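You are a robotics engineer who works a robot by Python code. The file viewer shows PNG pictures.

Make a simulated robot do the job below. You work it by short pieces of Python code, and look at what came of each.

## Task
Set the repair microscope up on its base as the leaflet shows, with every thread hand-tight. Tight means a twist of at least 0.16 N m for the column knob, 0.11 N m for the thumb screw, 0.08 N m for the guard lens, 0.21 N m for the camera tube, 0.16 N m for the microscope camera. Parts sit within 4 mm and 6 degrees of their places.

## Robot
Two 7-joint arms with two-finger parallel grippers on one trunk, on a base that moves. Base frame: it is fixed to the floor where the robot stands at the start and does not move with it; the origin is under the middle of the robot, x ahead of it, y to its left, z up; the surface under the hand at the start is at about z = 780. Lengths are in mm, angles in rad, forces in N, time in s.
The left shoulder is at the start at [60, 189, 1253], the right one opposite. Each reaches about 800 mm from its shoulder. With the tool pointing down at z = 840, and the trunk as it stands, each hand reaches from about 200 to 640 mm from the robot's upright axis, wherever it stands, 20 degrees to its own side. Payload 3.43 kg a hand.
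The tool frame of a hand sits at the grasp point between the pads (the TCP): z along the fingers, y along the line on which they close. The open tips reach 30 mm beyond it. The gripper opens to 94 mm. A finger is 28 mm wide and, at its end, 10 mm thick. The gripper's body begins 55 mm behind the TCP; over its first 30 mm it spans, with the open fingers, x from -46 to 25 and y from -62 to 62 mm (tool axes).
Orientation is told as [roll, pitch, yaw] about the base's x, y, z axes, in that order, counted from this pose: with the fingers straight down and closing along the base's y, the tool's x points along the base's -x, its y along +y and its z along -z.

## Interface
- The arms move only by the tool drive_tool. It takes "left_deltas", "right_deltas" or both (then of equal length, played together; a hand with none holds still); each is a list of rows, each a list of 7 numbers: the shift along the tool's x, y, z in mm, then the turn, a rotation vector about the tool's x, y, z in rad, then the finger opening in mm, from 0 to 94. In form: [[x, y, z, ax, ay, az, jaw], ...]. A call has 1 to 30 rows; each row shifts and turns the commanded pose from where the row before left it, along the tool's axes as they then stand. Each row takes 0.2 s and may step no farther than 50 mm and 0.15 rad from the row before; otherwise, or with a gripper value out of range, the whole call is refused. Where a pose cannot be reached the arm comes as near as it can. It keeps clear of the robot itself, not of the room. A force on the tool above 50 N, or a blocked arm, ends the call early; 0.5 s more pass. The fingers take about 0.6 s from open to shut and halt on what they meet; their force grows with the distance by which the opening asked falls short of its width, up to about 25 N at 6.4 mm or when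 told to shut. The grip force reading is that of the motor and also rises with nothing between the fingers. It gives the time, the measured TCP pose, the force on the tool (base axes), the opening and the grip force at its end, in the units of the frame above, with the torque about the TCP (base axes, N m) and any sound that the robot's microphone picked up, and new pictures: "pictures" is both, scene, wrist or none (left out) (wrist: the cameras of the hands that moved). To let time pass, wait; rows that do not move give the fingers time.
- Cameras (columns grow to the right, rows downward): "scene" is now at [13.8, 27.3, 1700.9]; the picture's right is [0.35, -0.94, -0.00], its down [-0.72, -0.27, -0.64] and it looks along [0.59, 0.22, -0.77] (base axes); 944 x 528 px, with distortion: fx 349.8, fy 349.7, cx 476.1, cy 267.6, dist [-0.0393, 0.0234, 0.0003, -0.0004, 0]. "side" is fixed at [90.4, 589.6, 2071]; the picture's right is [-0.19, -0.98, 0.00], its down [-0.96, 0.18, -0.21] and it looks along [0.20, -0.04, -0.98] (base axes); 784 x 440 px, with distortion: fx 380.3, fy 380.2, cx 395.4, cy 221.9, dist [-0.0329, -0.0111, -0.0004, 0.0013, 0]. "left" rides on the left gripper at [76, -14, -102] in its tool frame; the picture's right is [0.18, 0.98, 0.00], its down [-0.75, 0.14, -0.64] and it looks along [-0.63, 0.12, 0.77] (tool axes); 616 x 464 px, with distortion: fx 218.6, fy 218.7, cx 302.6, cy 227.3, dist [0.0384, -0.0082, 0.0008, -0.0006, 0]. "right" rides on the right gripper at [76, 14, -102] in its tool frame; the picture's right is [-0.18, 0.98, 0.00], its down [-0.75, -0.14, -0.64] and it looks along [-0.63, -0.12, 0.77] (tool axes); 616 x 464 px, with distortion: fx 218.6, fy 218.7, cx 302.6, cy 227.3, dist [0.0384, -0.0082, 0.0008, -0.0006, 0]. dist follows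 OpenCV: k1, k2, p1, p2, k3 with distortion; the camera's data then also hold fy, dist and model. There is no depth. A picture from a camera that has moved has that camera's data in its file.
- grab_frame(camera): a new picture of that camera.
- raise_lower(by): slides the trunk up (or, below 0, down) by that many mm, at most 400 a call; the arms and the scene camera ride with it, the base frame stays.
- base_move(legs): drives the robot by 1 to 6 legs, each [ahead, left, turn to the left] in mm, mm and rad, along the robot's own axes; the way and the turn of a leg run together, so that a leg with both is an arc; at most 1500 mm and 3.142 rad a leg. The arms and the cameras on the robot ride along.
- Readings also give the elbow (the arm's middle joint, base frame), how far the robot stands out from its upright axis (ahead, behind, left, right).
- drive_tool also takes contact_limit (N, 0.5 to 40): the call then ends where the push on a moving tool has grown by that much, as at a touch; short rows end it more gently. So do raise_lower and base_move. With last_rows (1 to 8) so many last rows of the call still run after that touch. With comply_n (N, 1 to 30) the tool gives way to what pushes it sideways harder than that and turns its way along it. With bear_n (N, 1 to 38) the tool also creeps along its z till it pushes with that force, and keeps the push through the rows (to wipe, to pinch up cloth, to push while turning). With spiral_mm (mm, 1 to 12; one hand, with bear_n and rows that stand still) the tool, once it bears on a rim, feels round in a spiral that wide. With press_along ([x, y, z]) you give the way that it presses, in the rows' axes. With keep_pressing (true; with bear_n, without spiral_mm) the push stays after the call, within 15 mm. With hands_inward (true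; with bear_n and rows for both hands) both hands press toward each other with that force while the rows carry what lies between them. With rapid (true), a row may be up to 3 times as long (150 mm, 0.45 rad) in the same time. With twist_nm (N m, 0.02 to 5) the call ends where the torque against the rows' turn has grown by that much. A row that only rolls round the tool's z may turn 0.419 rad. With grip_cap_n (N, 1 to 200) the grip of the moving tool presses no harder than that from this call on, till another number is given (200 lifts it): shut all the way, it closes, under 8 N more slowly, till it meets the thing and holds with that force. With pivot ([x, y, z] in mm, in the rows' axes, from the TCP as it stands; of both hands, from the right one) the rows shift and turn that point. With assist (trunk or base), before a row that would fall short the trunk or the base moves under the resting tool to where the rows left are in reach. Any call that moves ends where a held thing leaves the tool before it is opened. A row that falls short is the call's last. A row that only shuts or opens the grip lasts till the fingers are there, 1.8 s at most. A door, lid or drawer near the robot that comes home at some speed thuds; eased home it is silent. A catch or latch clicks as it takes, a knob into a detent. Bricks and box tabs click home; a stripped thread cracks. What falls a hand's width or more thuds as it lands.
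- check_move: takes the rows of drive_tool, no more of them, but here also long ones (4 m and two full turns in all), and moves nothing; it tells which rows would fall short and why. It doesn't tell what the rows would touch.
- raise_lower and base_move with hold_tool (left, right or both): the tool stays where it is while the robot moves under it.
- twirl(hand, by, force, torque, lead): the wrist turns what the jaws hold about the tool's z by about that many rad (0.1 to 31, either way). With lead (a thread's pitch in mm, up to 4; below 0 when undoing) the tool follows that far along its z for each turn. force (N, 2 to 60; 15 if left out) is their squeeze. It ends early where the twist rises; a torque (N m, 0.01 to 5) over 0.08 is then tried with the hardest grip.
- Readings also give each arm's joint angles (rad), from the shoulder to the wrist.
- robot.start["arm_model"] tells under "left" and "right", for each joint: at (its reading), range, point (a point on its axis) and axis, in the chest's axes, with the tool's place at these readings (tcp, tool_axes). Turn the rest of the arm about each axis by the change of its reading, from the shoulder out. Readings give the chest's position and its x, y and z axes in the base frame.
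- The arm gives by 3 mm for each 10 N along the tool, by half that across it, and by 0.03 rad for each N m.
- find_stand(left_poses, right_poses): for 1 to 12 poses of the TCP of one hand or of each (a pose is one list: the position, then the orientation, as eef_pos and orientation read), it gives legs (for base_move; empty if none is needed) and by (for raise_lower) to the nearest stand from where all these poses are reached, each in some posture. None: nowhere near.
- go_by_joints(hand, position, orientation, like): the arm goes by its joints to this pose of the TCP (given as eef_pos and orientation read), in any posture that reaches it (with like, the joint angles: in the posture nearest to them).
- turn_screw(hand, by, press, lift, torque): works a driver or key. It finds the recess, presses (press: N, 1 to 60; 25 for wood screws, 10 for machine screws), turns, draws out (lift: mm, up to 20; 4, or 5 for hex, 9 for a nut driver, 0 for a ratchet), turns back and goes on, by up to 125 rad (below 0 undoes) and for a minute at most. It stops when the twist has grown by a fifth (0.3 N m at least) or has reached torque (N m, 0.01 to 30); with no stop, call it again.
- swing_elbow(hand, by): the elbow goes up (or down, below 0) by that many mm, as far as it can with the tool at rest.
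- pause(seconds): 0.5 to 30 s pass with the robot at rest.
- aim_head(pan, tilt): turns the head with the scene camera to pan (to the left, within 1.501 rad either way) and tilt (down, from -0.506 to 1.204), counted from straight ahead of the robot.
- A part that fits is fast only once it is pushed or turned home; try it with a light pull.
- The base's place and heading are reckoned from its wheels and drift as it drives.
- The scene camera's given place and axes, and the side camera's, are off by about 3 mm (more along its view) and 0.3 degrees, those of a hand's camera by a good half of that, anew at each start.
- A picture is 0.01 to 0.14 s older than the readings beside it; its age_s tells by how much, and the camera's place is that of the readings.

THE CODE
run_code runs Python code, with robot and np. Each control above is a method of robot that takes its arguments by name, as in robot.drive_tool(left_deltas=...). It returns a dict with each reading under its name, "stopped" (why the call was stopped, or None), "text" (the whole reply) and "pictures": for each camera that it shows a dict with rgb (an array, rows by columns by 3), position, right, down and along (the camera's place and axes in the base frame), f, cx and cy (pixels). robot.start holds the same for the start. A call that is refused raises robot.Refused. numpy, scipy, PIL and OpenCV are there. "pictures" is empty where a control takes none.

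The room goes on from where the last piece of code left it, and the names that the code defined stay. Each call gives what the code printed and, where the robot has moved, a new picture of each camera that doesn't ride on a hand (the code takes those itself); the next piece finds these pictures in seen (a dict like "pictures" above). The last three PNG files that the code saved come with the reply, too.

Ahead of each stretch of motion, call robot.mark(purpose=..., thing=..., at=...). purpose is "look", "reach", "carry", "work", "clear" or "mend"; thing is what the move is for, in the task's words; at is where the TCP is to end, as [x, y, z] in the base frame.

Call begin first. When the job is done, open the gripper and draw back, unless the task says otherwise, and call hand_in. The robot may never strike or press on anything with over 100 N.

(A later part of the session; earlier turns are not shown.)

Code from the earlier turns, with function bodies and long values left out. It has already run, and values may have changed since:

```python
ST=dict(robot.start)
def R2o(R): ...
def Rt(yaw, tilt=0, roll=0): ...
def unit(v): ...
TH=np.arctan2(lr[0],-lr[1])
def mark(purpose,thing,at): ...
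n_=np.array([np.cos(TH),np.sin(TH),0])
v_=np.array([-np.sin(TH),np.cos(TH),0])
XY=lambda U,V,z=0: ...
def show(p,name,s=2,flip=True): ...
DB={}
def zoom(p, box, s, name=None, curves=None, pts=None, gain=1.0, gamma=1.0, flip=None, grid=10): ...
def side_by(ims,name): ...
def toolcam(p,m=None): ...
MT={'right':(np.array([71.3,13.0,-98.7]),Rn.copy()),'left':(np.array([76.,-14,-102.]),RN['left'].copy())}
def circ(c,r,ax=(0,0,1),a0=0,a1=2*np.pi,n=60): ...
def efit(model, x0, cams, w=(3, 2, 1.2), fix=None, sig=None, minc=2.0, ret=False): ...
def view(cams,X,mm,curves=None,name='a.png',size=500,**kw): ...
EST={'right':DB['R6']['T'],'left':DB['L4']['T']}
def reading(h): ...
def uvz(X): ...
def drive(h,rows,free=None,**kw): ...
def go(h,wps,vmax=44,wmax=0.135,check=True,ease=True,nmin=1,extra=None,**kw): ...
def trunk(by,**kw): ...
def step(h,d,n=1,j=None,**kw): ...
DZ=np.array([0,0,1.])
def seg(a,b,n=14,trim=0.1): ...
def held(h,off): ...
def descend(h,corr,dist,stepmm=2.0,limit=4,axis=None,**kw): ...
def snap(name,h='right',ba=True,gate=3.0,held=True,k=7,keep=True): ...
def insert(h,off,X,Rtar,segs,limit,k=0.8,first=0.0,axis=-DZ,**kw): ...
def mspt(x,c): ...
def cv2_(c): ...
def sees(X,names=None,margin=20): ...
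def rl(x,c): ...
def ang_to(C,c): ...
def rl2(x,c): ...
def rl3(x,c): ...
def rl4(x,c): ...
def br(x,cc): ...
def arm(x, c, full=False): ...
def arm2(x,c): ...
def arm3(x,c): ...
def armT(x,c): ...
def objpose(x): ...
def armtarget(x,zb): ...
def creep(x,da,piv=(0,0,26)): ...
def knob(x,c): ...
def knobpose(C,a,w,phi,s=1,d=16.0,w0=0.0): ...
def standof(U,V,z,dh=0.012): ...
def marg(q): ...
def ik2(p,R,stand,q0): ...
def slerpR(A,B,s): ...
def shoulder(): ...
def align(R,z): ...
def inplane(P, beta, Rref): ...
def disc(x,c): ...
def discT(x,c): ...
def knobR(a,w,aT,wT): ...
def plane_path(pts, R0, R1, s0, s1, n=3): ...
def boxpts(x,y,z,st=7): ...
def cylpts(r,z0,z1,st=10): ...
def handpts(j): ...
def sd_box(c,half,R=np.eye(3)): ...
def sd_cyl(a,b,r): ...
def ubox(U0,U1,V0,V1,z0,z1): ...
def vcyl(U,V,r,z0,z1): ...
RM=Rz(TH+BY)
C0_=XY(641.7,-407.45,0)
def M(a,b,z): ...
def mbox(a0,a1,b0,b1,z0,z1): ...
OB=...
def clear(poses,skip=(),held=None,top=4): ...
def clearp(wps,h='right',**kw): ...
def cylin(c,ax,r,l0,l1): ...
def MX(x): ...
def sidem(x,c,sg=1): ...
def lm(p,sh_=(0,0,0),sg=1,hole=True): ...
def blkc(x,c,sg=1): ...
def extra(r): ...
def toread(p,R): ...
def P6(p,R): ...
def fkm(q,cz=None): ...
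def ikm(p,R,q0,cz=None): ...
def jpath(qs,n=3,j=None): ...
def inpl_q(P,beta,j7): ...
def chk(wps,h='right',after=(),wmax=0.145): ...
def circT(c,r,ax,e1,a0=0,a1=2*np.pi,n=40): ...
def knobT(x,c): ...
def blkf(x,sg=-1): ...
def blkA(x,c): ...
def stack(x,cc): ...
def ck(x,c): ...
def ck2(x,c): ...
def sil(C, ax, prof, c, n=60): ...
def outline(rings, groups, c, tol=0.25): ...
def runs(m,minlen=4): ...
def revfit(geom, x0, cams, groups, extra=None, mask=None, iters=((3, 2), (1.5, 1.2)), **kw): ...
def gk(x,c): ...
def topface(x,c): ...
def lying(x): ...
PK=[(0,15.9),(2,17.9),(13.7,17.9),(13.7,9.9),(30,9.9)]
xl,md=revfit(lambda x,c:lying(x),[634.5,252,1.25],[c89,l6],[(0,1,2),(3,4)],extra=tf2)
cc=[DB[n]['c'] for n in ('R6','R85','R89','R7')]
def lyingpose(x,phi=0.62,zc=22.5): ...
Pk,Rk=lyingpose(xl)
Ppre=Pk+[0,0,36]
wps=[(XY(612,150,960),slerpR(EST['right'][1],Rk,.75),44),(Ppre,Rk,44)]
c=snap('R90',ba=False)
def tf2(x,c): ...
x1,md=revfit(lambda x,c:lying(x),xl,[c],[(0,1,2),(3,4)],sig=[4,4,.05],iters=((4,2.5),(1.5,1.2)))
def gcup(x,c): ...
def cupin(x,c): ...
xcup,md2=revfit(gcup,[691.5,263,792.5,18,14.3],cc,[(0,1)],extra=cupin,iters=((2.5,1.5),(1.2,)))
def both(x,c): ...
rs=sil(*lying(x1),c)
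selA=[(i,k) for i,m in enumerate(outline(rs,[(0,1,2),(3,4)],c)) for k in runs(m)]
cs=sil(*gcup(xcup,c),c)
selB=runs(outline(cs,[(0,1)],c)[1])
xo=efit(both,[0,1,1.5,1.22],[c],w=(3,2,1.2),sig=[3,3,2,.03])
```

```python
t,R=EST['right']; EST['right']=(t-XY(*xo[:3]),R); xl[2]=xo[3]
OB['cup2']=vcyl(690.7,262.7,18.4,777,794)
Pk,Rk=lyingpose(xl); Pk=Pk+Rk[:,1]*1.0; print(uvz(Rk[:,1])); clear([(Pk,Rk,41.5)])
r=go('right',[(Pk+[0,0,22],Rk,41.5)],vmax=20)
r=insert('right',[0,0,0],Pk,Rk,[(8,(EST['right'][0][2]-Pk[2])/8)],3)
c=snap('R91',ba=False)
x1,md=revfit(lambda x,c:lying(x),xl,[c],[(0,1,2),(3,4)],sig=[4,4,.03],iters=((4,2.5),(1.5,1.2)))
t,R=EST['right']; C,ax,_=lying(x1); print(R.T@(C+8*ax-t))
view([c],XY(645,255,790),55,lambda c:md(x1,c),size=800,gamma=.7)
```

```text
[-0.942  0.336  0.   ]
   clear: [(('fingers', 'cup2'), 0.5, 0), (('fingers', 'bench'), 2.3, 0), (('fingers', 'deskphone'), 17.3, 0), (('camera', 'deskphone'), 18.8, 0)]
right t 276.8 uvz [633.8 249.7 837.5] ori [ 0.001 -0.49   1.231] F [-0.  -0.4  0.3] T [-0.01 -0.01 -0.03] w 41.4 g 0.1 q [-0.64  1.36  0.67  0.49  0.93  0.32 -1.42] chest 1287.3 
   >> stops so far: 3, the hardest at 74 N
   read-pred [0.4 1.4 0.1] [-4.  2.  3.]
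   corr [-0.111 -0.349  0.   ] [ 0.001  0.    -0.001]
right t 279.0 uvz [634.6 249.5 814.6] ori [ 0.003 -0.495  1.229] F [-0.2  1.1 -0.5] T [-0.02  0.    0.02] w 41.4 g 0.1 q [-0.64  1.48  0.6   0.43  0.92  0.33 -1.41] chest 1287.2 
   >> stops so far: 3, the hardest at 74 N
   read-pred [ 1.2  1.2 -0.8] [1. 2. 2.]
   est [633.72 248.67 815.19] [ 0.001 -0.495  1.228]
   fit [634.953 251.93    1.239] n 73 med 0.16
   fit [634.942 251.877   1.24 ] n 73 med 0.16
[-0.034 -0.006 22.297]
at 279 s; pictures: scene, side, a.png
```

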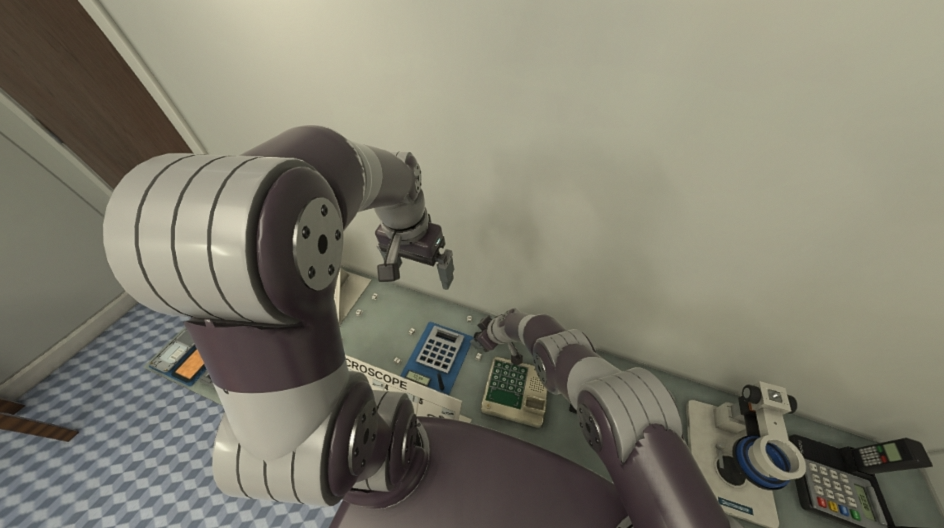

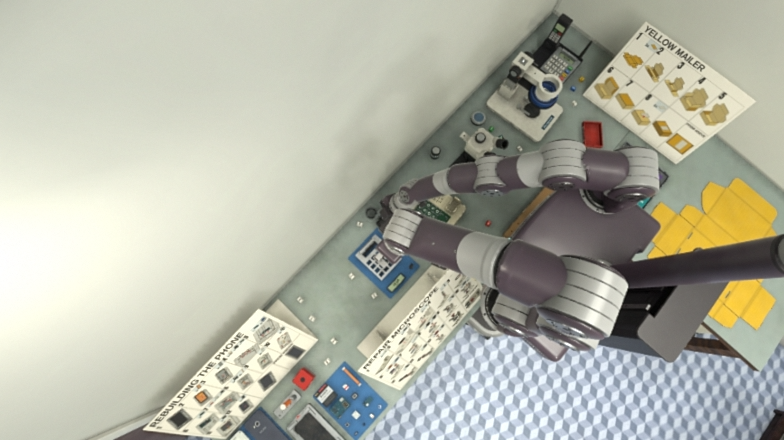

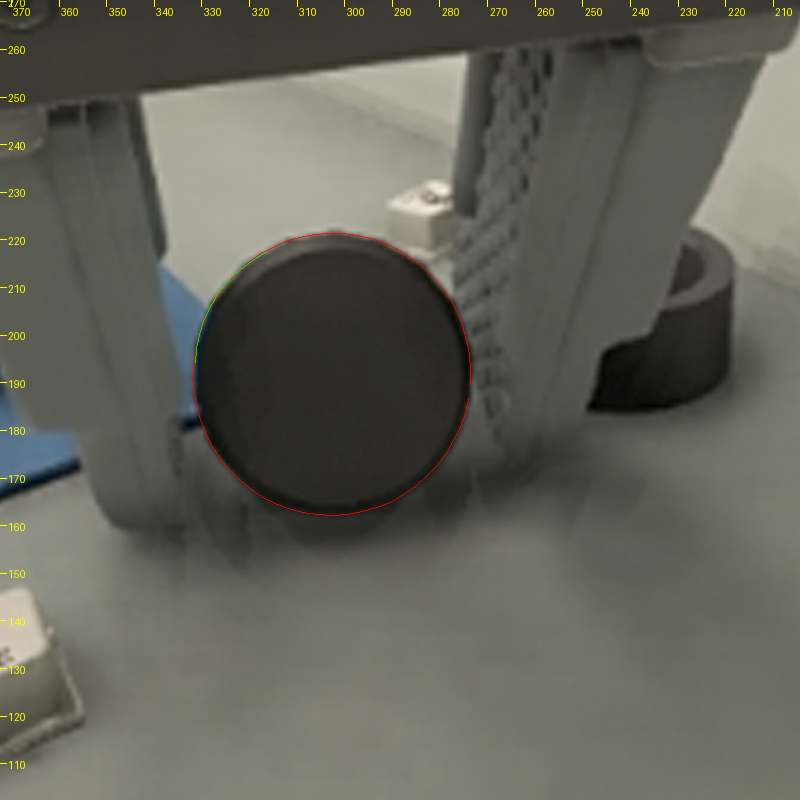

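```python
r=drive('right',[[0,0,0,0,0,0,24]])
snap('R92',ba=False); t,R=EST['right']; aT=R.T@ax; wT=unit(np.cross([0,1,0],aT)); wT*=np.sign(wT[0]); print(aT,wT)
r=step('right',[0,0,30],4)
snap('R93',ba=False)
tcs=[toolcam(DB[n],MT['right']) for n in ('R92','R93')]
def gT(x,c): return np.array(x[:3]),unit(aT+x[3]*wT),PK
def nofing(c,uv,r): return np.abs(r[:,1])<15
ks=[]
for q in tcs:
    kx,md=revfit(gT,[*(R.T@(C-t)),0],[q],[(0,1,2),(3,4)],mask=nofing,fix=[3]); ks.append(kx)
side_by([zoom(q,(255,145,355,245),7,gamma=.5) for q in tcs],'a.png')
```

```text
right t 279.6 uvz [634.9 249.3 814.7] ori [ 0.005 -0.493  1.229] F [0.4 1.  0.7] T [ 0.02 -0.01 -0.01] w 34.8 g 25.7 q [-0.64  1.48  0.6   0.43  0.92  0.33 -1.41] chest 1287.3 
   >> stops so far: 3, the hardest at 74 N
   read-pred [ 1.2  0.6 -0.5] [-0.  4.  3.]
   est [634.01 248.83 815.07] [ 0.002 -0.494  1.228]
[-0.581  0.009  0.814] [ 0.814 -0.     0.581]
right t 280.9 uvz [635.  248.5 844.4] ori [ 0.005 -0.493  1.229] F [ 0.7 -0.5 -0.9] T [ 0.03 -0.03  0.02] w 34.7 g 25.1 q [-0.64  1.32  0.71  0.49  0.94  0.33 -1.43] chest 1287.2 
   >> stops so far: 3, the hardest at 74 N
   read-pred [ 0.9 -0.3 -0.7] [-0.  3.  2.]
   est [634.25 248.75 844.9 ] [ 0.003 -0.494  1.228]
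   fit [ 4.997  0.245 15.206  0.   ] n 41 med 0.14
   fit [ 5.01   0.238 15.183  0.   ] n 43 med 0.14
   fit [ 4.798  0.218 15.49   0.   ] n 44 med 0.11
   fit [ 4.799  0.214 15.477  0.   ] n 44 med 0.11
at 281 s; pictures: scene, side, a.png
```

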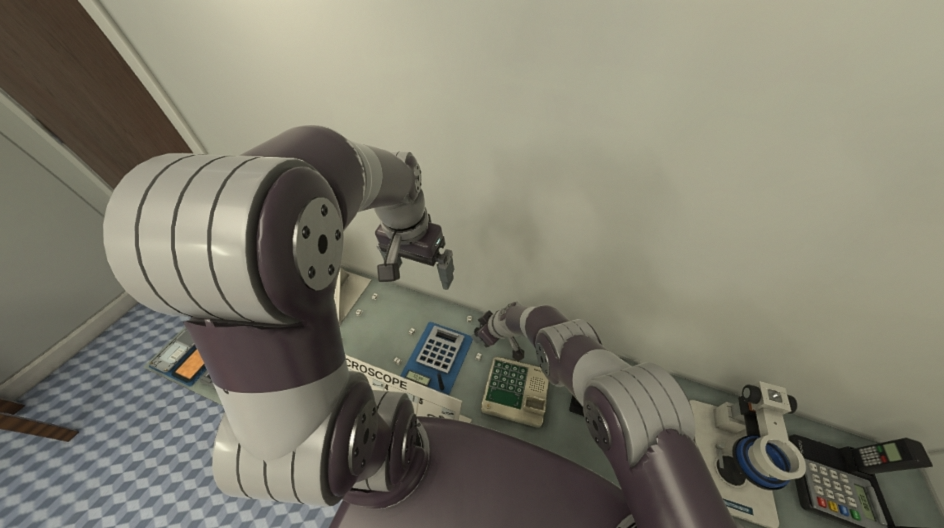

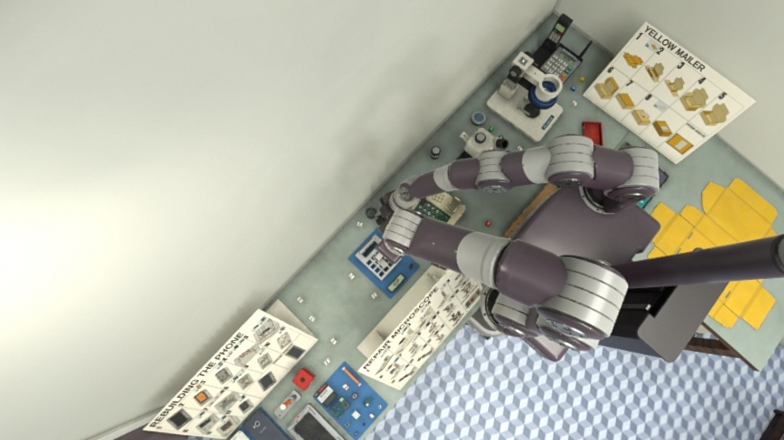

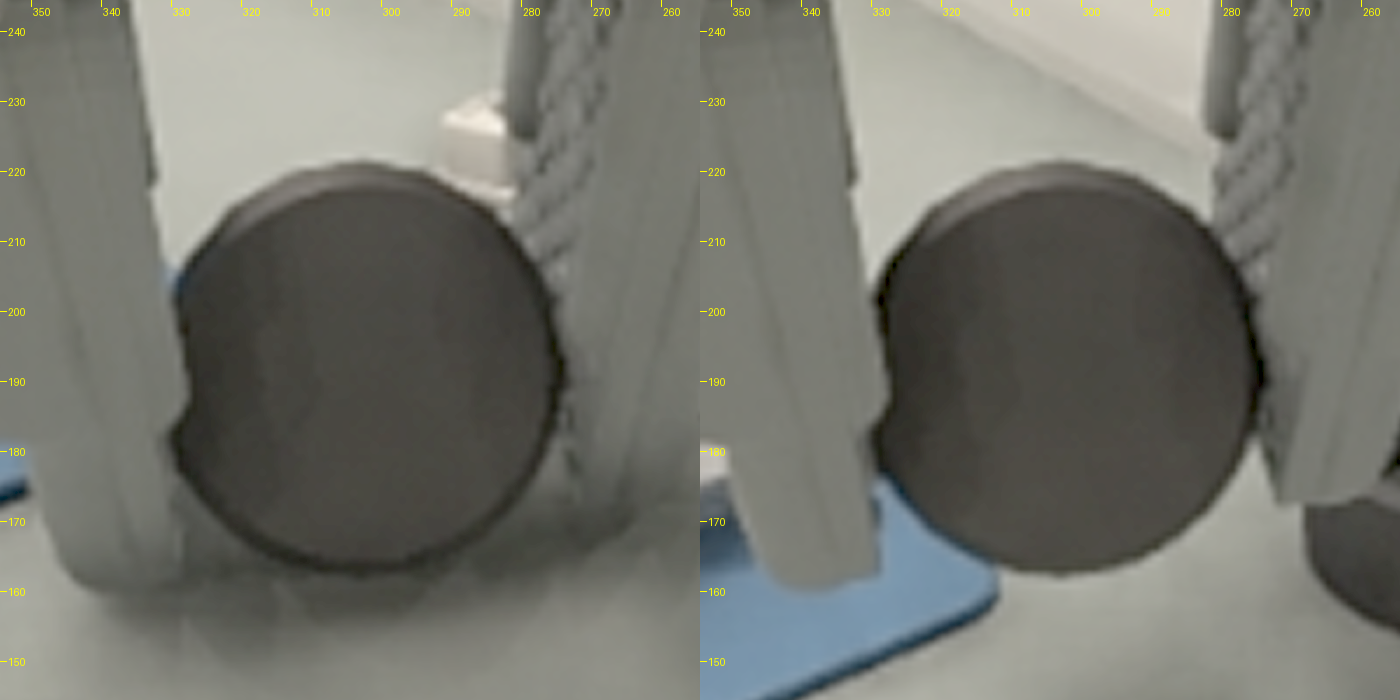

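```python
kT=np.array([4.8,0.1,15.5]); botT=kT+aT*30; KP=np.r_[cylin(kT,aT,18,0,14),cylin(kT,aT,10,14,30)]
SD=XY(420,-25,777); yw=0.5
Rs=knobR(-DZ,-(np.cos(yw)*n_+np.sin(yw)*v_),aT,wT); Ps=SD-Rs@botT; print(uvz(Ps),R2o(Rs)-[0,0,TH])
t,R=EST['right']
wps=[(t+XY(-10,-10,40),R,24),(XY(500,90,900),slerpR(R,Rs,.55),24),(Ps+[0,0,45],Rs,24),(Ps+[0,0,10],Rs,24)]
chk(wps,after=[(Ps,Rs),(SD+[0,0,45.5],Rt(TH+yw))]); clearp([(q[0],q[1],35) for q in wps],held=KP)
mark('mend','column knob',Ps)
r=go('right',wps,vmax=32,wmax=.11)
c=snap('R94',ba=False); q=toolcam(DB['R94'],MT['right']); kx,md=revfit(gT,[*kT,0],[q],[(0,1,2),(3,4)],mask=nofing,fix=[3])
show(DB['R94'],'a.png',2.5)
```

```text
[431.338 -18.815 816.823] [-0.012  0.62   0.493]
  rows 12 k 1 every row is in reach
   clear: [(('held', 'deskphone'), 4.6, 9), (('held', 'bench'), 10.0, 12), (('fingers', 'deskphone'), 11.8, 9), (('fingers', 'bench'), 14.2, 12)]
right t 284.5 uvz [431.7 -18.4 825.4] ori [-0.01   0.617  0.501] F [ 0.5 -0.4  0.3] T [-0.01 -0.    0.01] w 34.7 g 25.0 q [-0.49  1.33  0.43  1.36 -0.01  0.64  0.01] chest 1287.4 
   >> stops so far: 3, the hardest at 74 N
   read-pred [ 0.4  0.5 -1.4] [ 3. -2.  7.]
   est [431.51 -18.59 826.11] [-0.011  0.619  0.497]
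   fit [ 4.936  0.135 15.489  0.   ] n 44 med 0.17
   fit [ 4.905  0.132 15.559  0.   ] n 44 med 0.16
at 285 s; pictures: scene, side, a.png
```

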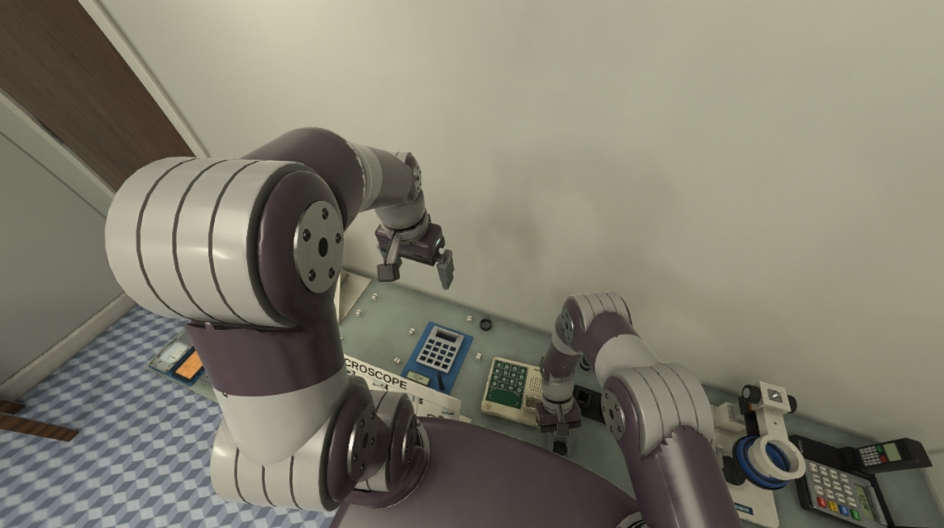

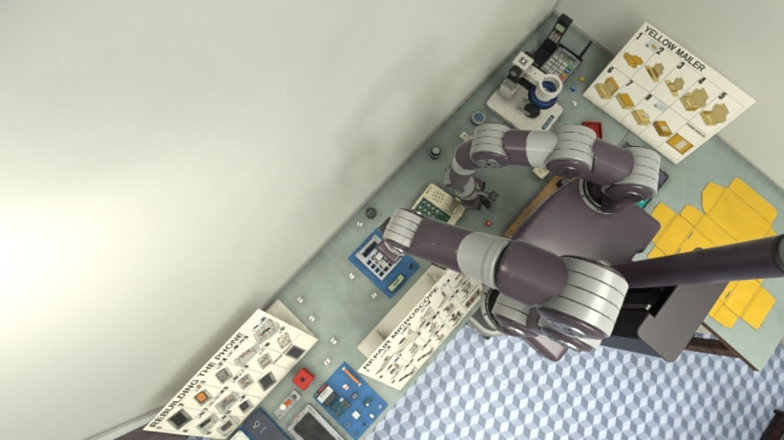

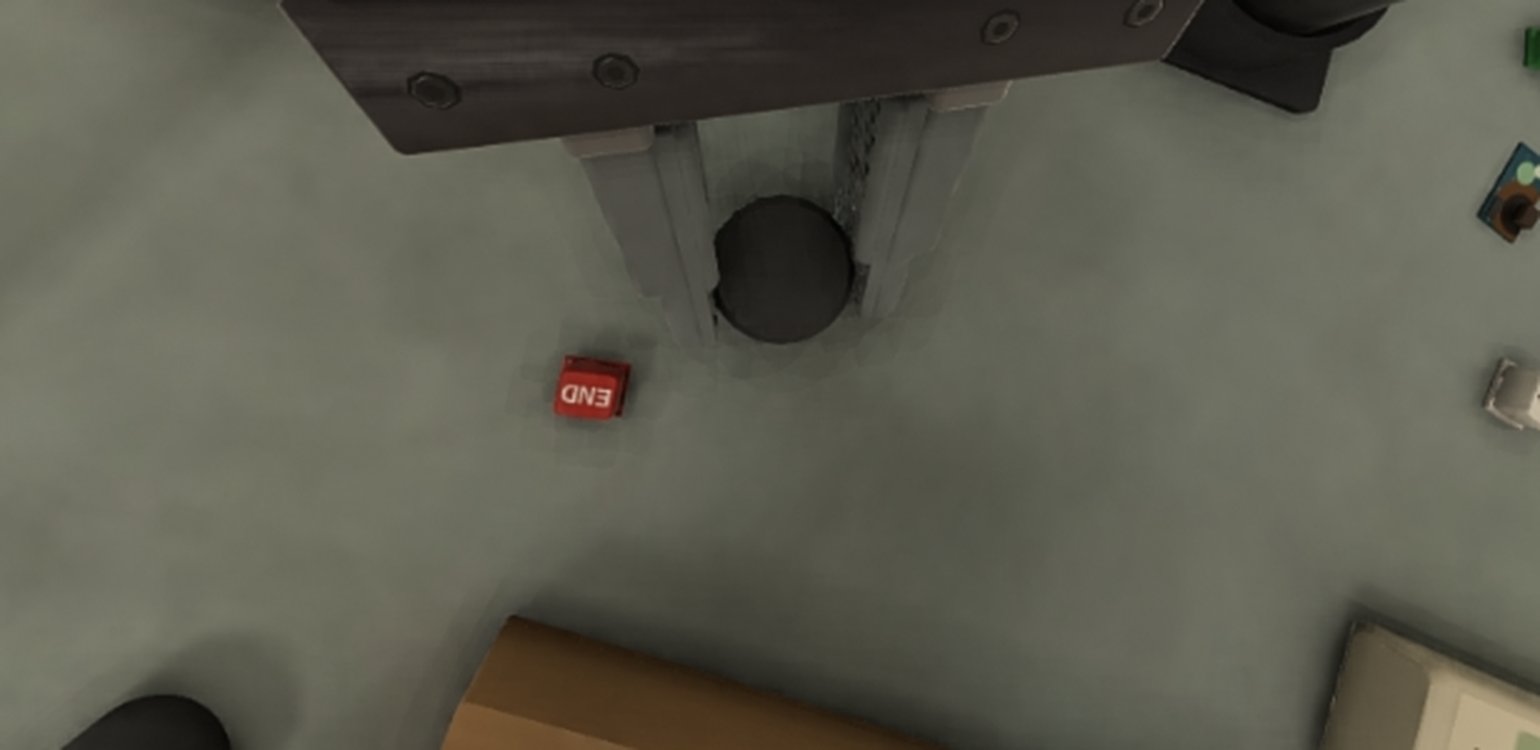

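```python
r=descend('right',[0,0,0],13,1.3,4); print(uvz(held('right',botT)))
r=drive('right',[[0,0,0,0,0,0,46]])
c=snap('R95',ba=False); t,R=EST['right']; Ck=held('right',kT)
def gup(x,c): return XY(*x[:3]),-DZ,PK
x1,md=revfit(gup,uvz(Ck),[c],[(0,1,2),(3,4)],sig=[3,3,.5]); Ck=XY(*x1); cA=c
Rv=Rt(TH+yw); Pv=Ck+[0,0,15.5]; Hc=Ck-[0,0,8]
wps=[(Hc-slerpR(R,Rv,s)@(R.T@(Hc-t)*(1-s)+Rv.T@(Hc-Pv)*s),slerpR(R,Rv,s),46) for s in (.33,.66,1)]; clearp(wps)
r=go('right',wps,wmax=.12)
c=snap('R96',ba=False)
def tf3(x,c):
    C=XY(*x[:3]); a=ang_to(C,c); return [circ(C,15.9,a0=a-1.0,a1=a+1.0,n=20)]
x2,md=revfit(gup,x1,[c],[(0,1,2),(3,4)],extra=tf3,sig=[3,3,1]); t,R=EST['right']; print(R.T@(XY(*x2)-t))
view([c],Ck,35,lambda c:md(x2,c),size=800,gamma=.6)
```

```text
right t 286.9 uvz [432.3 -18.1 816.3] ori [-0.01   0.616  0.502] F [ 0.2 -0.3  0.1] T [-0.01 -0.    0.02] w 34.7 g 25.2 q [-0.49  1.36  0.42  1.33 -0.01  0.65  0.01] chest 1287.3 STOP stopped in row 9 (right hand): the force on the tool changed by as much as was asked; the commanded pose now lies on the row's line, as far along as the tool got
   >> stops so far: 3, the hardest at 74 N | stopped in row 9 (right hand): the force on the tool changed by as much as was asked; the commanded pose now lies on the row's line, as far along as the tool got
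[421.117 -24.199 776.422]
right t 287.4 uvz [432.4 -19.  816.7] ori [-0.008  0.619  0.5  ] F [-0.1 -0.2  0.8] T [-0.01  0.01  0.  ] w 45.6 g 0.0 q [-0.49  1.36  0.42  1.33 -0.01  0.65  0.01] chest 1287.3 
   >> stops so far: 3, the hardest at 74 N
   read-pred [ 0.1 -0.9  0.4] [-0.  3. -3.]
   est [432.3  -18.28 816.4 ] [-0.009  0.617  0.501]
   fit [422.22  -24.776 807.207] n 69 med 0.12
   fit [422.216 -24.792 807.194] n 70 med 0.10
   clear: [(('fingers', 'bench'), 4.2, 0), (('fingers', 'deskphone'), 10.9, 0), (('housing', 'deskphone'), 20.5, 0), (('housing', 'tubes'), 42.2, 4)]
right t 289.4 uvz [421.8 -24.3 823.6] ori [ 0.001 -0.001  0.492] F [0.3 0.7 0. ] T [0.05 0.03 0.02] w 45.6 g 0.0 q [-0.48  0.54  1.66  0.97 -0.04 -0.03  0.04] chest 1285.9 
   >> stops so far: 3, the hardest at 74 N
   read-pred [-0.4  0.5  0.9] [ 1. -0. -8.]
   est [422.01 -24.54 823.15] [ 0.001 -0.001  0.496]
   fit [423.845 -23.614 804.496] n 78 med 0.18
   fit [423.829 -23.616 804.531] n 80 med 0.17
[-2.025 -0.063 18.617]
at 289 s; pictures: scene, side, a.png
```

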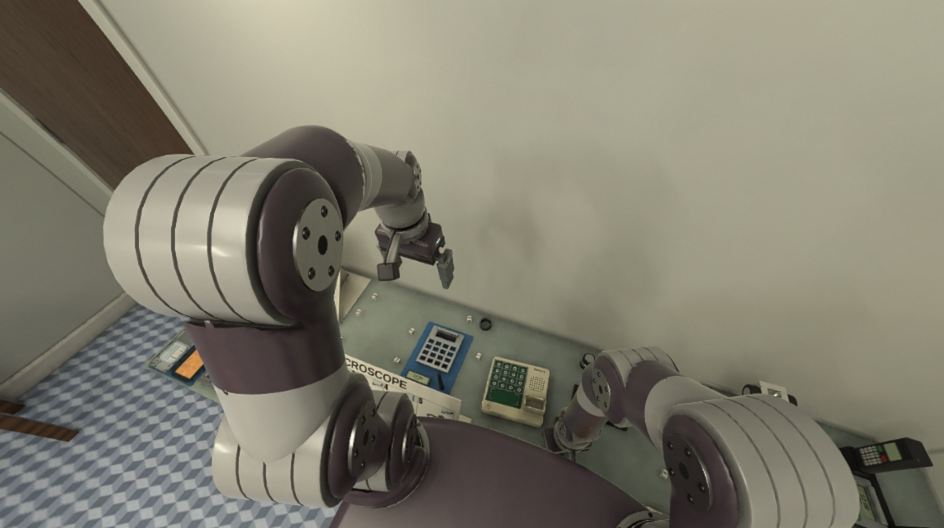

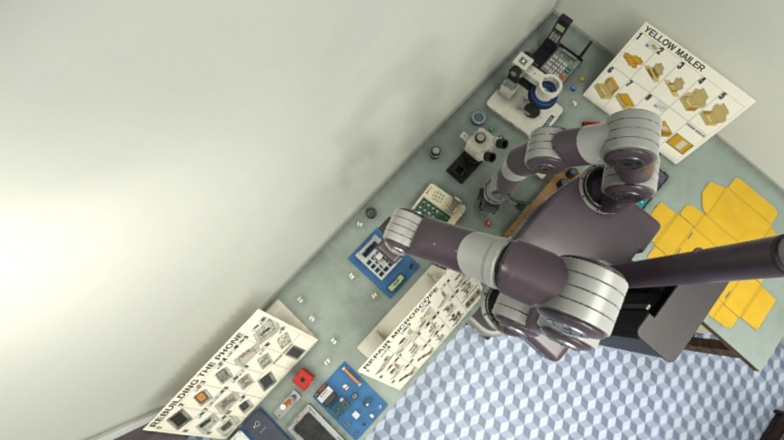

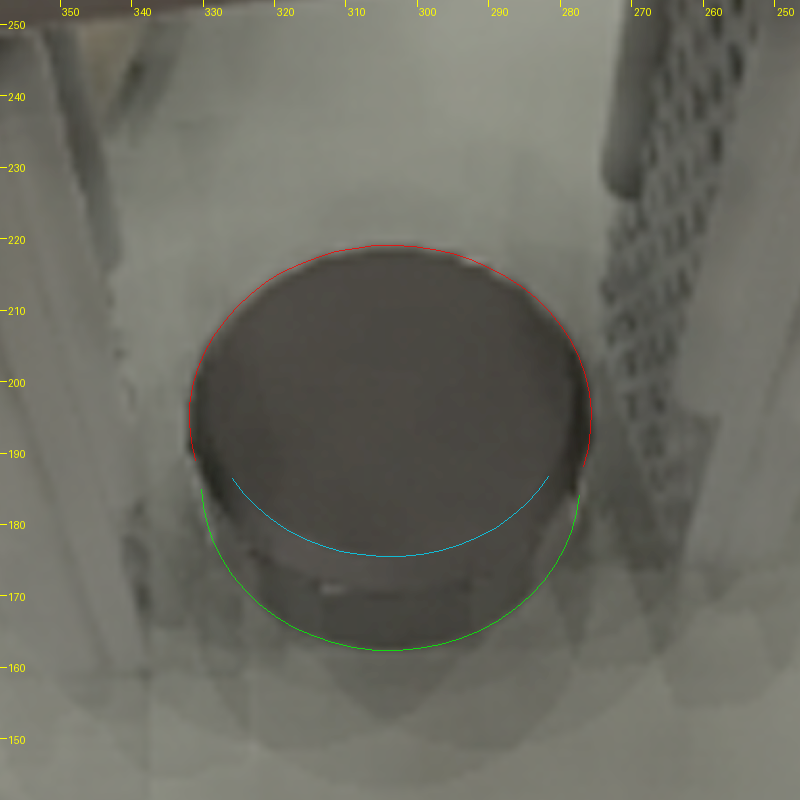

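```python
r=drive('right',[[-0.3,0,1.0,0,0,0,42],[0,0,0,0,0,0,24]])
snap('R97',ba=False)
mark('carry','column knob',M(0,0,989.4+30+15))
r=step('right',[0,0,30],3)
snap('R98',ba=False)
tcs=[toolcam(DB[n],MT['right']) for n in ('R97','R98')]
aT=np.array([0,0,1.]); wT=np.array([1.,0,0])
def tfT(x,c): return [circT(x[:3],15.9,aT,wT,-1,1,20)]
for q in tcs: kx,md=revfit(gT,[-.2,0,15.2,0],[q],[(0,1,2),(3,4)],mask=nofing,extra=tfT,fix=[2,3])
side_by([zoom(q,(255,145,355,245),7,gamma=.5) for q in tcs],'a.png')
```

```text
right t 290.0 uvz [421.6 -24.5 823. ] ori [ 0.001 -0.001  0.492] F [ 1.8 -0.6  2.8] T [-0.03 -0.03  0.03] w 34.5 g 25.3 q [-0.48  0.56  1.63  1.   -0.02 -0.04  0.02] chest 1285.4 
   >> stops so far: 3, the hardest at 74 N
   read-pred [-0.6 -0.1  0.9] [ 1. -0. -4.]
   est [422.12 -24.43 822.36] [ 0.001 -0.001  0.495]
right t 291.1 uvz [421.1 -26.1 852.9] ori [-0.    -0.001  0.492] F [0.1 0.2 0.4] T [-0.01  0.01 -0.02] w 34.5 g 25.2 q [-0.48  0.47  1.55  1.19 -0.01 -0.07  0.01] chest 1289.8 
   >> stops so far: 3, the hardest at 74 N
   read-pred [-1.  -1.7  0.5] [-0. -1. -3.]
   est [421.86 -24.85 852.5 ] [ 0.001 -0.001  0.494]
   fit [-1.033  0.168 15.2    0.   ] n 48 med 0.33
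   fit [-1.162  0.316 15.2    0.   ] n 40 med 0.11
   fit [-1.18   0.321 15.2    0.   ] n 54 med 0.22
   fit [-1.221  0.35  15.2    0.   ] n 39 med 0.09
at 291 s; pictures: scene, side, a.png
```

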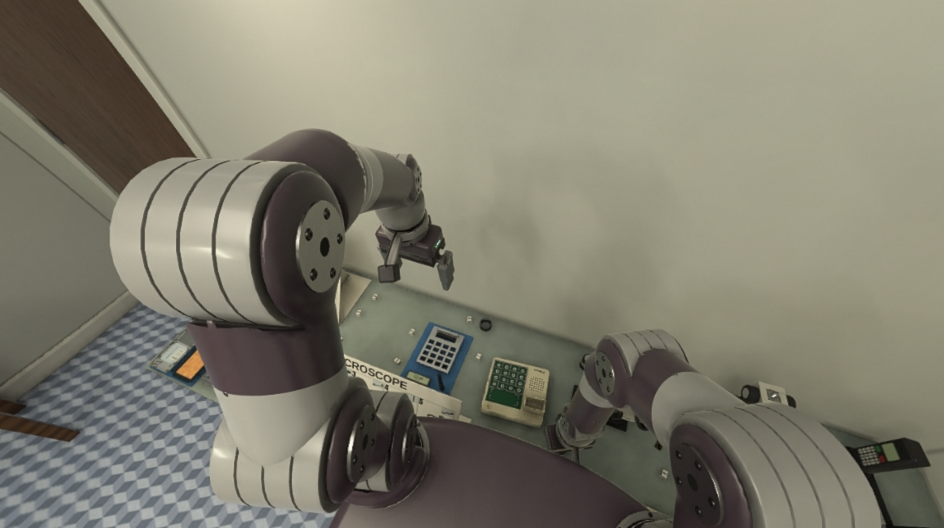

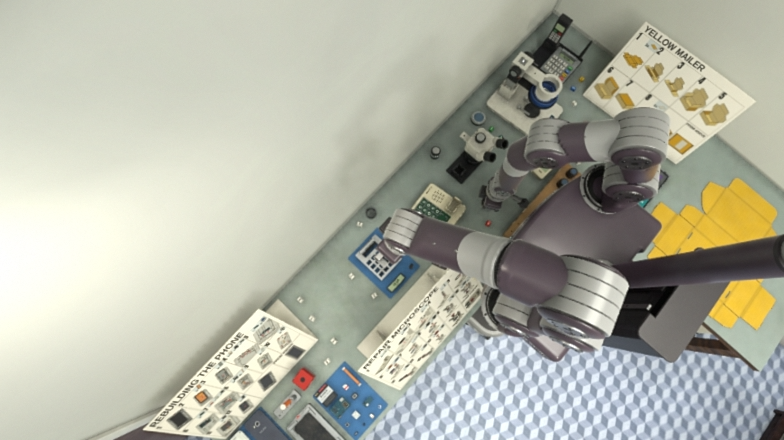

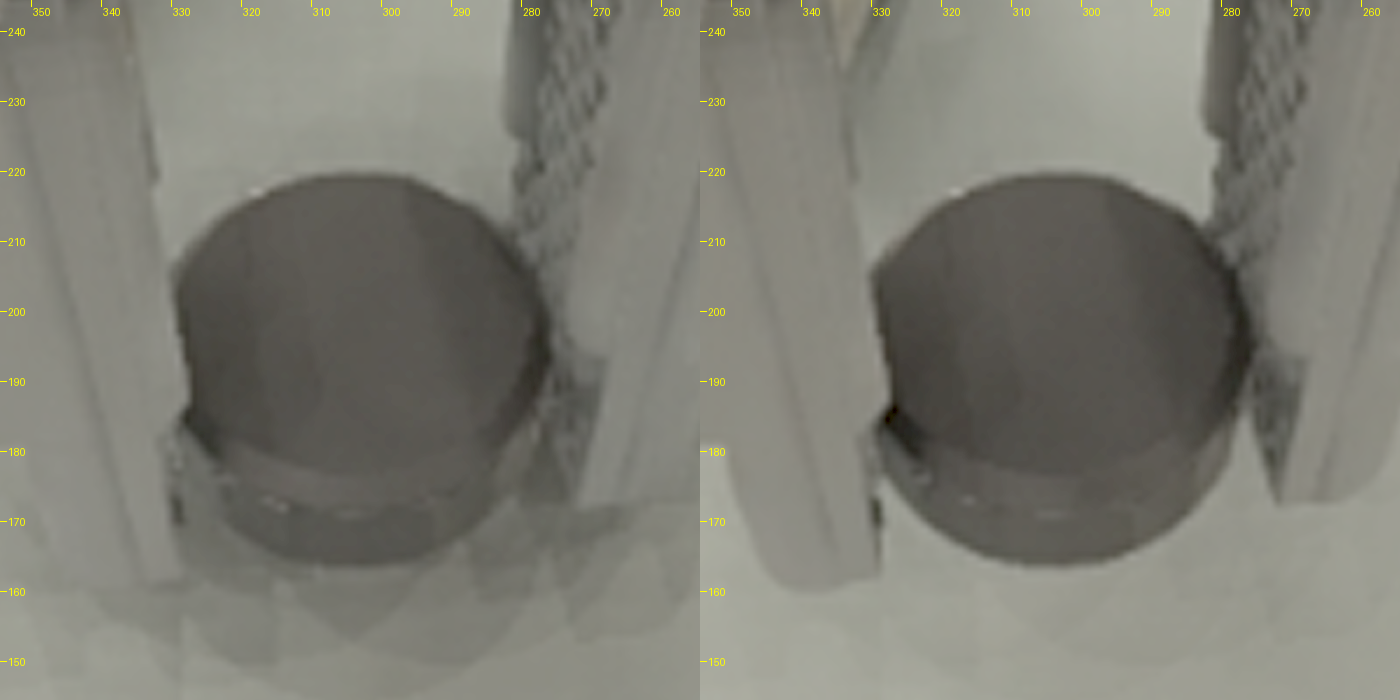

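```python
q=tcs[1]
def km(x,c):
    C=np.array([x[0],0.1,x[1]])
    return [circT(C,x[2],aT,wT,-1.0,1.0,24),circT(C,x[2],aT,wT,np.pi-.7,np.pi+.7,20),circT(C+aT*x[4],x[3],aT,wT,-1.0,1.0,24),circT(C+aT*x[5],x[3],aT,wT,-1.5,-1.9,6)]
kx=efit(km,[-1,15.7,15.8,17.8,13,2.5],[q],w=(2,1.2),fix=[1],sig=[3,1,1,.3,2,.5])
zoom(q,(260,150,350,240),8,'b.png',gamma=.6,curves=km(kx,q))
kT=np.array([kx[0],0.1,15.7]); botT=kT+aT*30; KP=np.r_[cylin(kT,aT,18,0,14),cylin(kT,aT,10,14,30)]
Rc=Rt(TH+0.45); Pc=M(0,0,1002.3+9)-Rc@botT
t,R=EST['right']
wps=[(XY(425,-70,980),R,24),(XY(520,-290,1080),Rc,24),(Pc+XY(-15,12,18),Rc,24),(Pc,Rc,24)]
clearp([(a,b,35) for a,b,_ in wps],held=KP)
r=go('right',wps,vmax=34)
if not r['stopped']:
    c=snap('R99'); show(DB['R99'],'a.png',2.5)
```

```text
fit [-1.165 15.7   15.762 17.608 13.878  2.427] n 75 med 0.13
   clear: [(('held', 'stud'), 10.2, 13), (('held', 'block'), 22.3, 13), (('fingers', 'stud'), 24.5, 13), (('held', 'kL'), 27.7, 13)]
right t 292.6 uvz [428.5 -78.3 975.8] ori [0.003 0.001 0.495] F [-0.   0.3 -0.6] T [-0.01  0.02 -0.02] w 34.5 g 24.9 q [-0.23  0.05  1.26  1.84 -0.06 -0.01 -0.18] chest 1286.9 
   >> right hand out of reach, approached as far as the arm can: row 5 (row 5: the arm would meet the robot's body; short by 11.0 mm and 0.0 rad) | stops so far: 3, the hardest at 74 N
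R99 {'R4': 37, 'R17': 3, 'R33': 15, 'R32': 11, 'L0': 20, 'R55': 7, 'R18': 2}
BA 42 pics 3010 pts med px 0.16 mount [ 71.804  12.888 -98.808] [-0.13  -2.211 -2.765] drift {5: array([6.844, 2.066, 9.032])}
   R99 inl 49 true-read [-0.2 -0.3  0.5  0.8  0.3  0.8]
   est [427.52 -78.59 977.05] [0.002 0.    0.495]
at 293 s; pictures: scene, side, b.png, a.png
```

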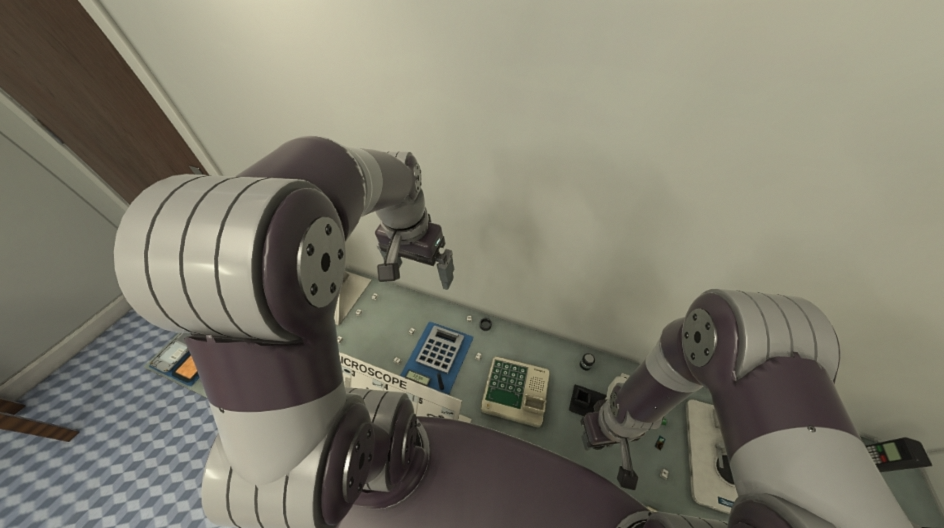

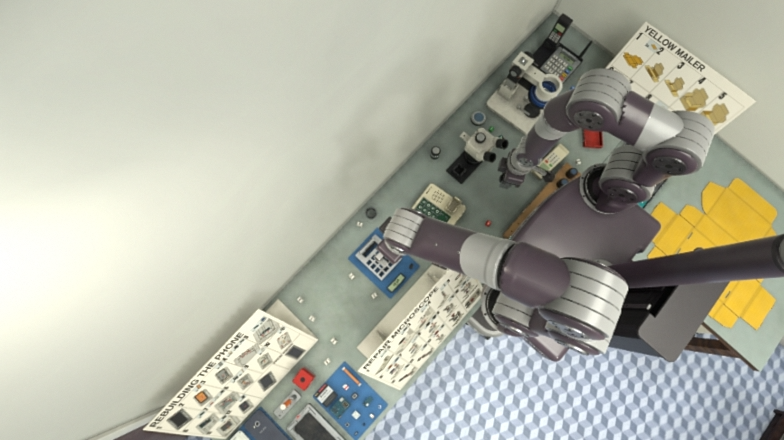

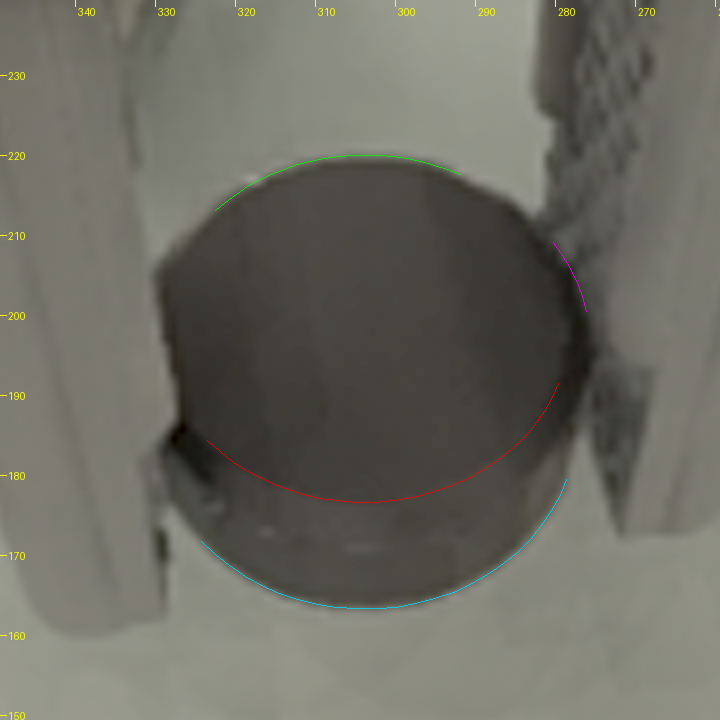

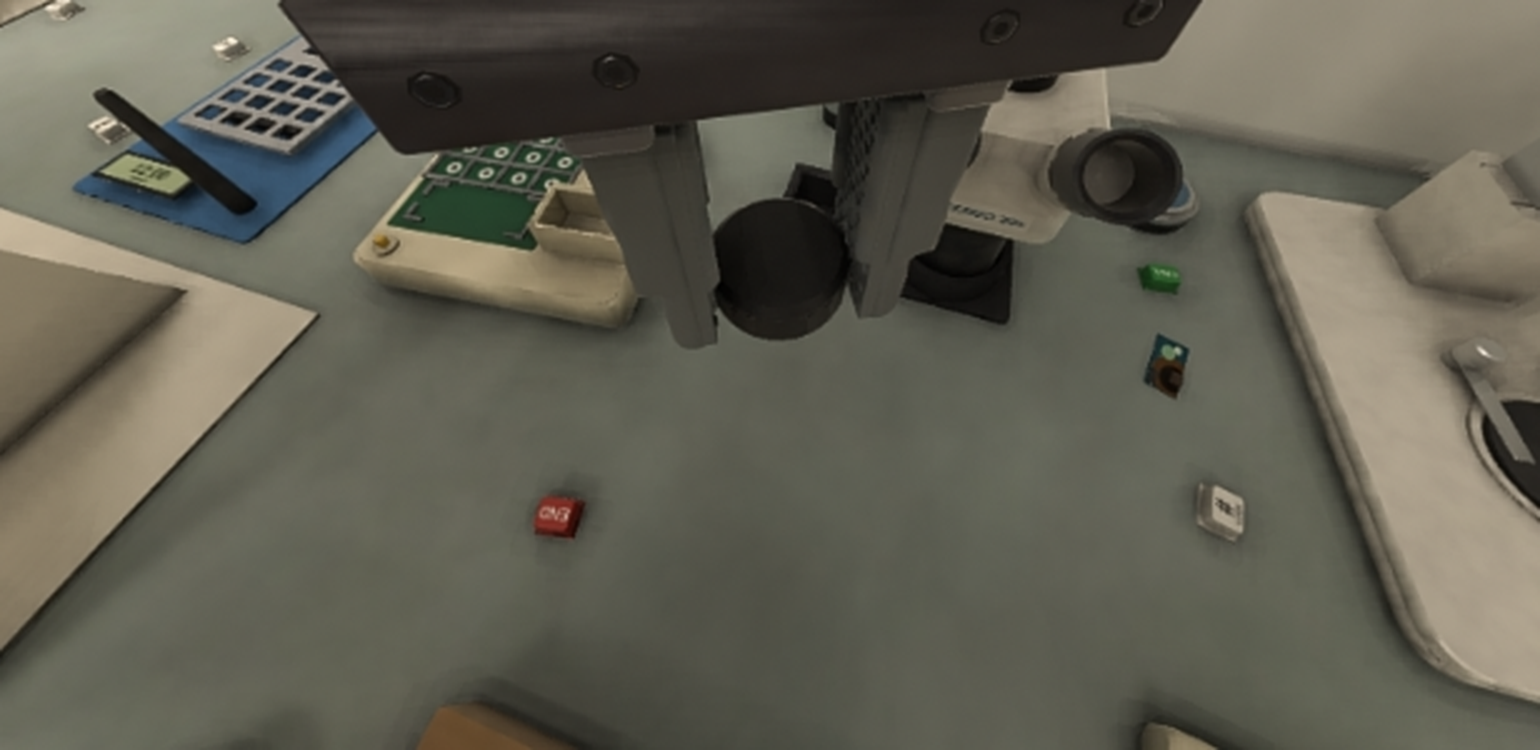

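```python
e0=EST['right'][0]-reading('right')[0]
r=trunk(55)
t,R=EST['right']
wps=[(XY(480,-130,1040),R,24),(XY(560,-310,1080),Rc,24),(Pc+XY(-12,12,16),Rc,24),(Pc,Rc,24)]
clearp([(a,b,35) for a,b,_ in wps],held=KP)
r=go('right',wps,vmax=34)
c=snap('R100'); show(DB['R100'],'a.png',2.5)
q=toolcam(DB['R100'],MT['right']); k2=efit(km,kx,[q],w=(2,1.2),fix=[1,2,3,4,5]); print(RM.T@(held('right',botT)-C0_))
```

```text
right t 293.8 uvz [ 427.5  -78.5 1033.1] ori [0.001 0.001 0.495] F [-0.2 -0.1  0.1] T [-0.02  0.01  0.  ] w 34.5 g 24.6 q [-0.23  0.    1.31  1.81  0.    0.02 -0.24] chest 1342.7 
   >> stops so far: 3, the hardest at 74 N
   clear: [(('held', 'stud'), 10.2, 10), (('held', 'block'), 22.3, 10), (('fingers', 'stud'), 24.5, 10), (('held', 'kL'), 27.7, 10)]
right t 297.9 uvz [ 640.5 -407.1 1055.2] ori [-0.002 -0.003  0.451] F [ 0.3  0.  -0.2] T [-0.03 -0.   -0.03] w 34.5 g 24.8 q [ 0.62  0.93  0.4   1.1   0.    0.71 -1.05] chest 1343.7 
   >> stops so far: 3, the hardest at 74 N
   read-pred [-0.2  0.9 -1.8] [-0. -4.  1.]
R100 {'R35': 91, 'R39': 103, 'R63': 90, 'R45': 97, 'R48': 80, 'R51': 61, 'R52': 37}
BA 43 pics 3028 pts med px 0.16 mount [ 71.812  12.887 -98.812] [-0.116 -2.214 -2.834] drift {5: array([6.657, 1.834, 8.474])}
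   R100 inl 108 true-read [-0.2 -0.1  0.8 -0.5 -0.5  0.2]
   est [ 640.16 -407.41 1055.94] [-0.001 -0.004  0.45 ]
   fit [-1.244 15.7   15.762 17.608 13.878  2.427] n 72 med 0.15
[  -0.314    0.702 1010.248]
at 298 s; pictures: scene, side, a.png
```

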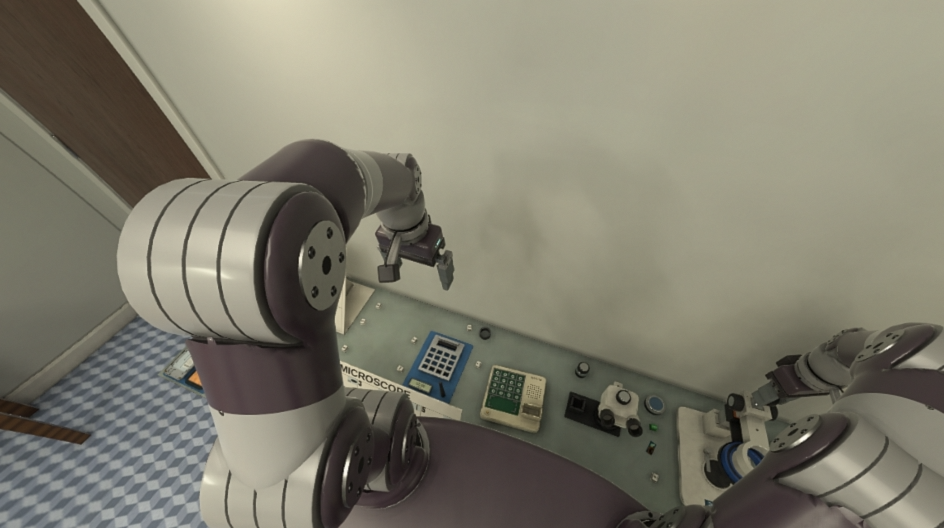

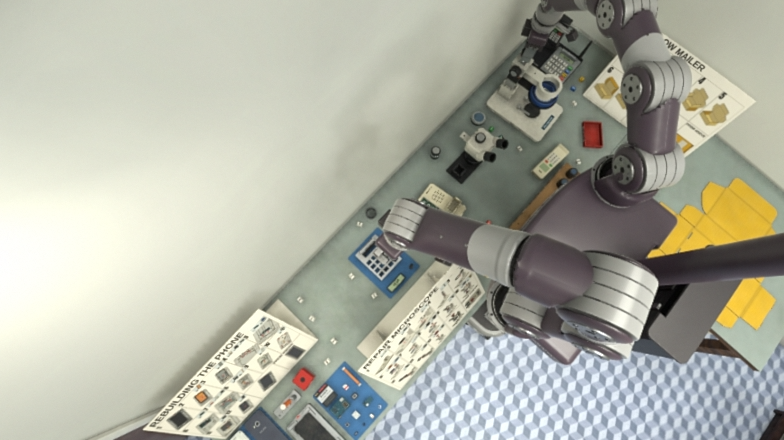

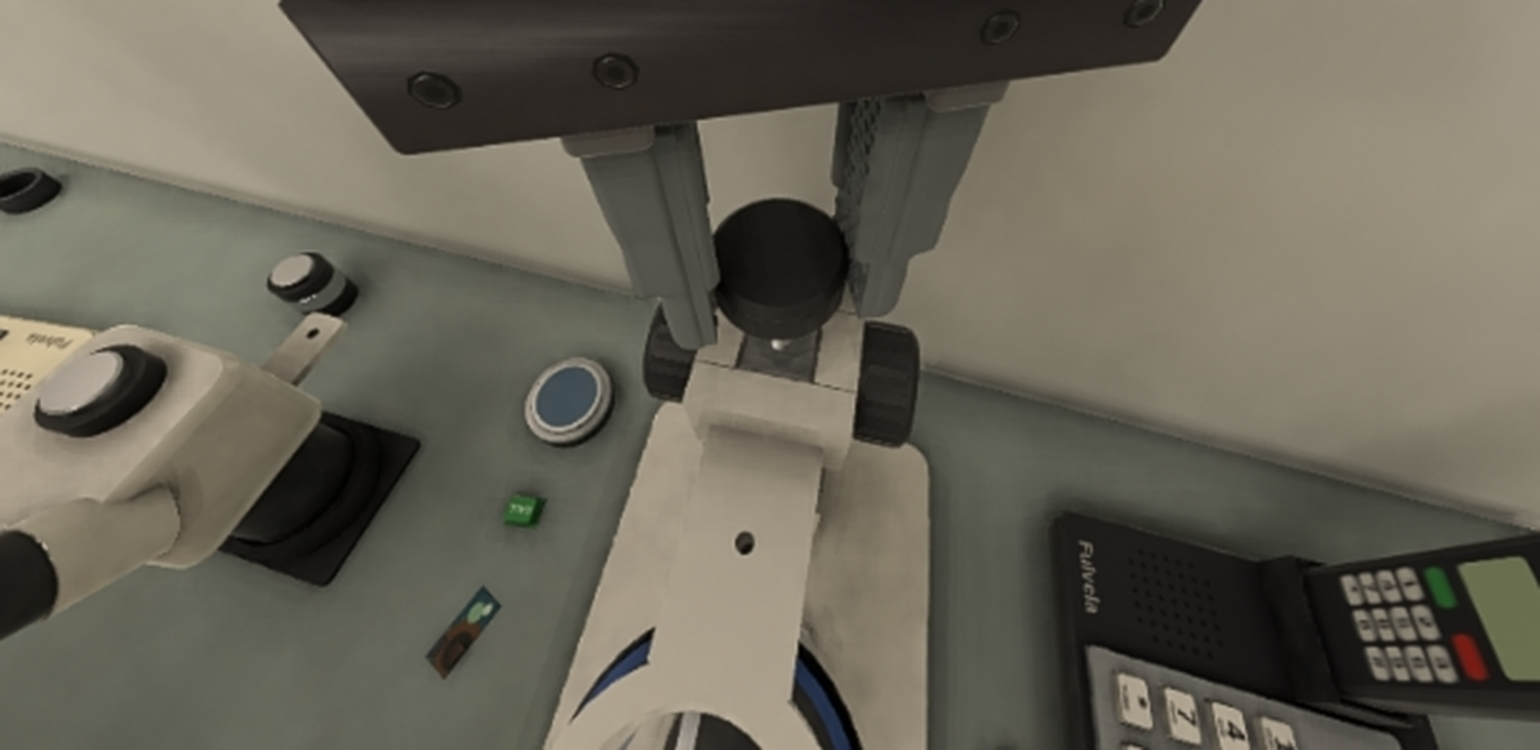

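```python
def topm(x,c):
    f=lambda a,b,z:M(x[0]+a*np.cos(x[2])-b*np.sin(x[2]),x[1]+a*np.sin(x[2])+b*np.cos(x[2]),z+x[3]+a*x[4])
    return [seg(f(-12.4,-11,989),f(-12.4,11,989),12,0),seg(f(-25,-23,989),f(-25,23,989),16,0),seg(f(-24,-25,989),f(8,-25,989),14,0),seg(f(-24,25,989),f(-12,25,989),8,0),seg(f(-11,-12.4,989),f(0,-12.4,989),8,0),
            np.array([f(-53+2.5*np.cos(q),2.5*np.sin(q),973) for q in np.linspace(0,6.28,20)]),seg(f(-68,-18,973),f(-79,-18,973),8,0),seg(f(-68,18,973),f(-79,18,973),8,0),
            np.array([f(-115+28*np.cos(q),28*np.sin(q),973) for q in np.linspace(-.6,.7,20)])]
xm=efit(topm,[0,0,0,0,0.013],[c],w=(2.5,1.5,1.2),fix=[3],sig=[3,3,.02,.5,.004])
view([c],M(-25,0,985),70,lambda c:topm(xm,c)+[circ(M(xm[0],xm[1],989.4),4)],size=900,gamma=.8)
```

```text
fit [-0.272 -0.063  0.001  0.     0.024] n 110 med 0.20
at 298 s; pictures: a.png
```

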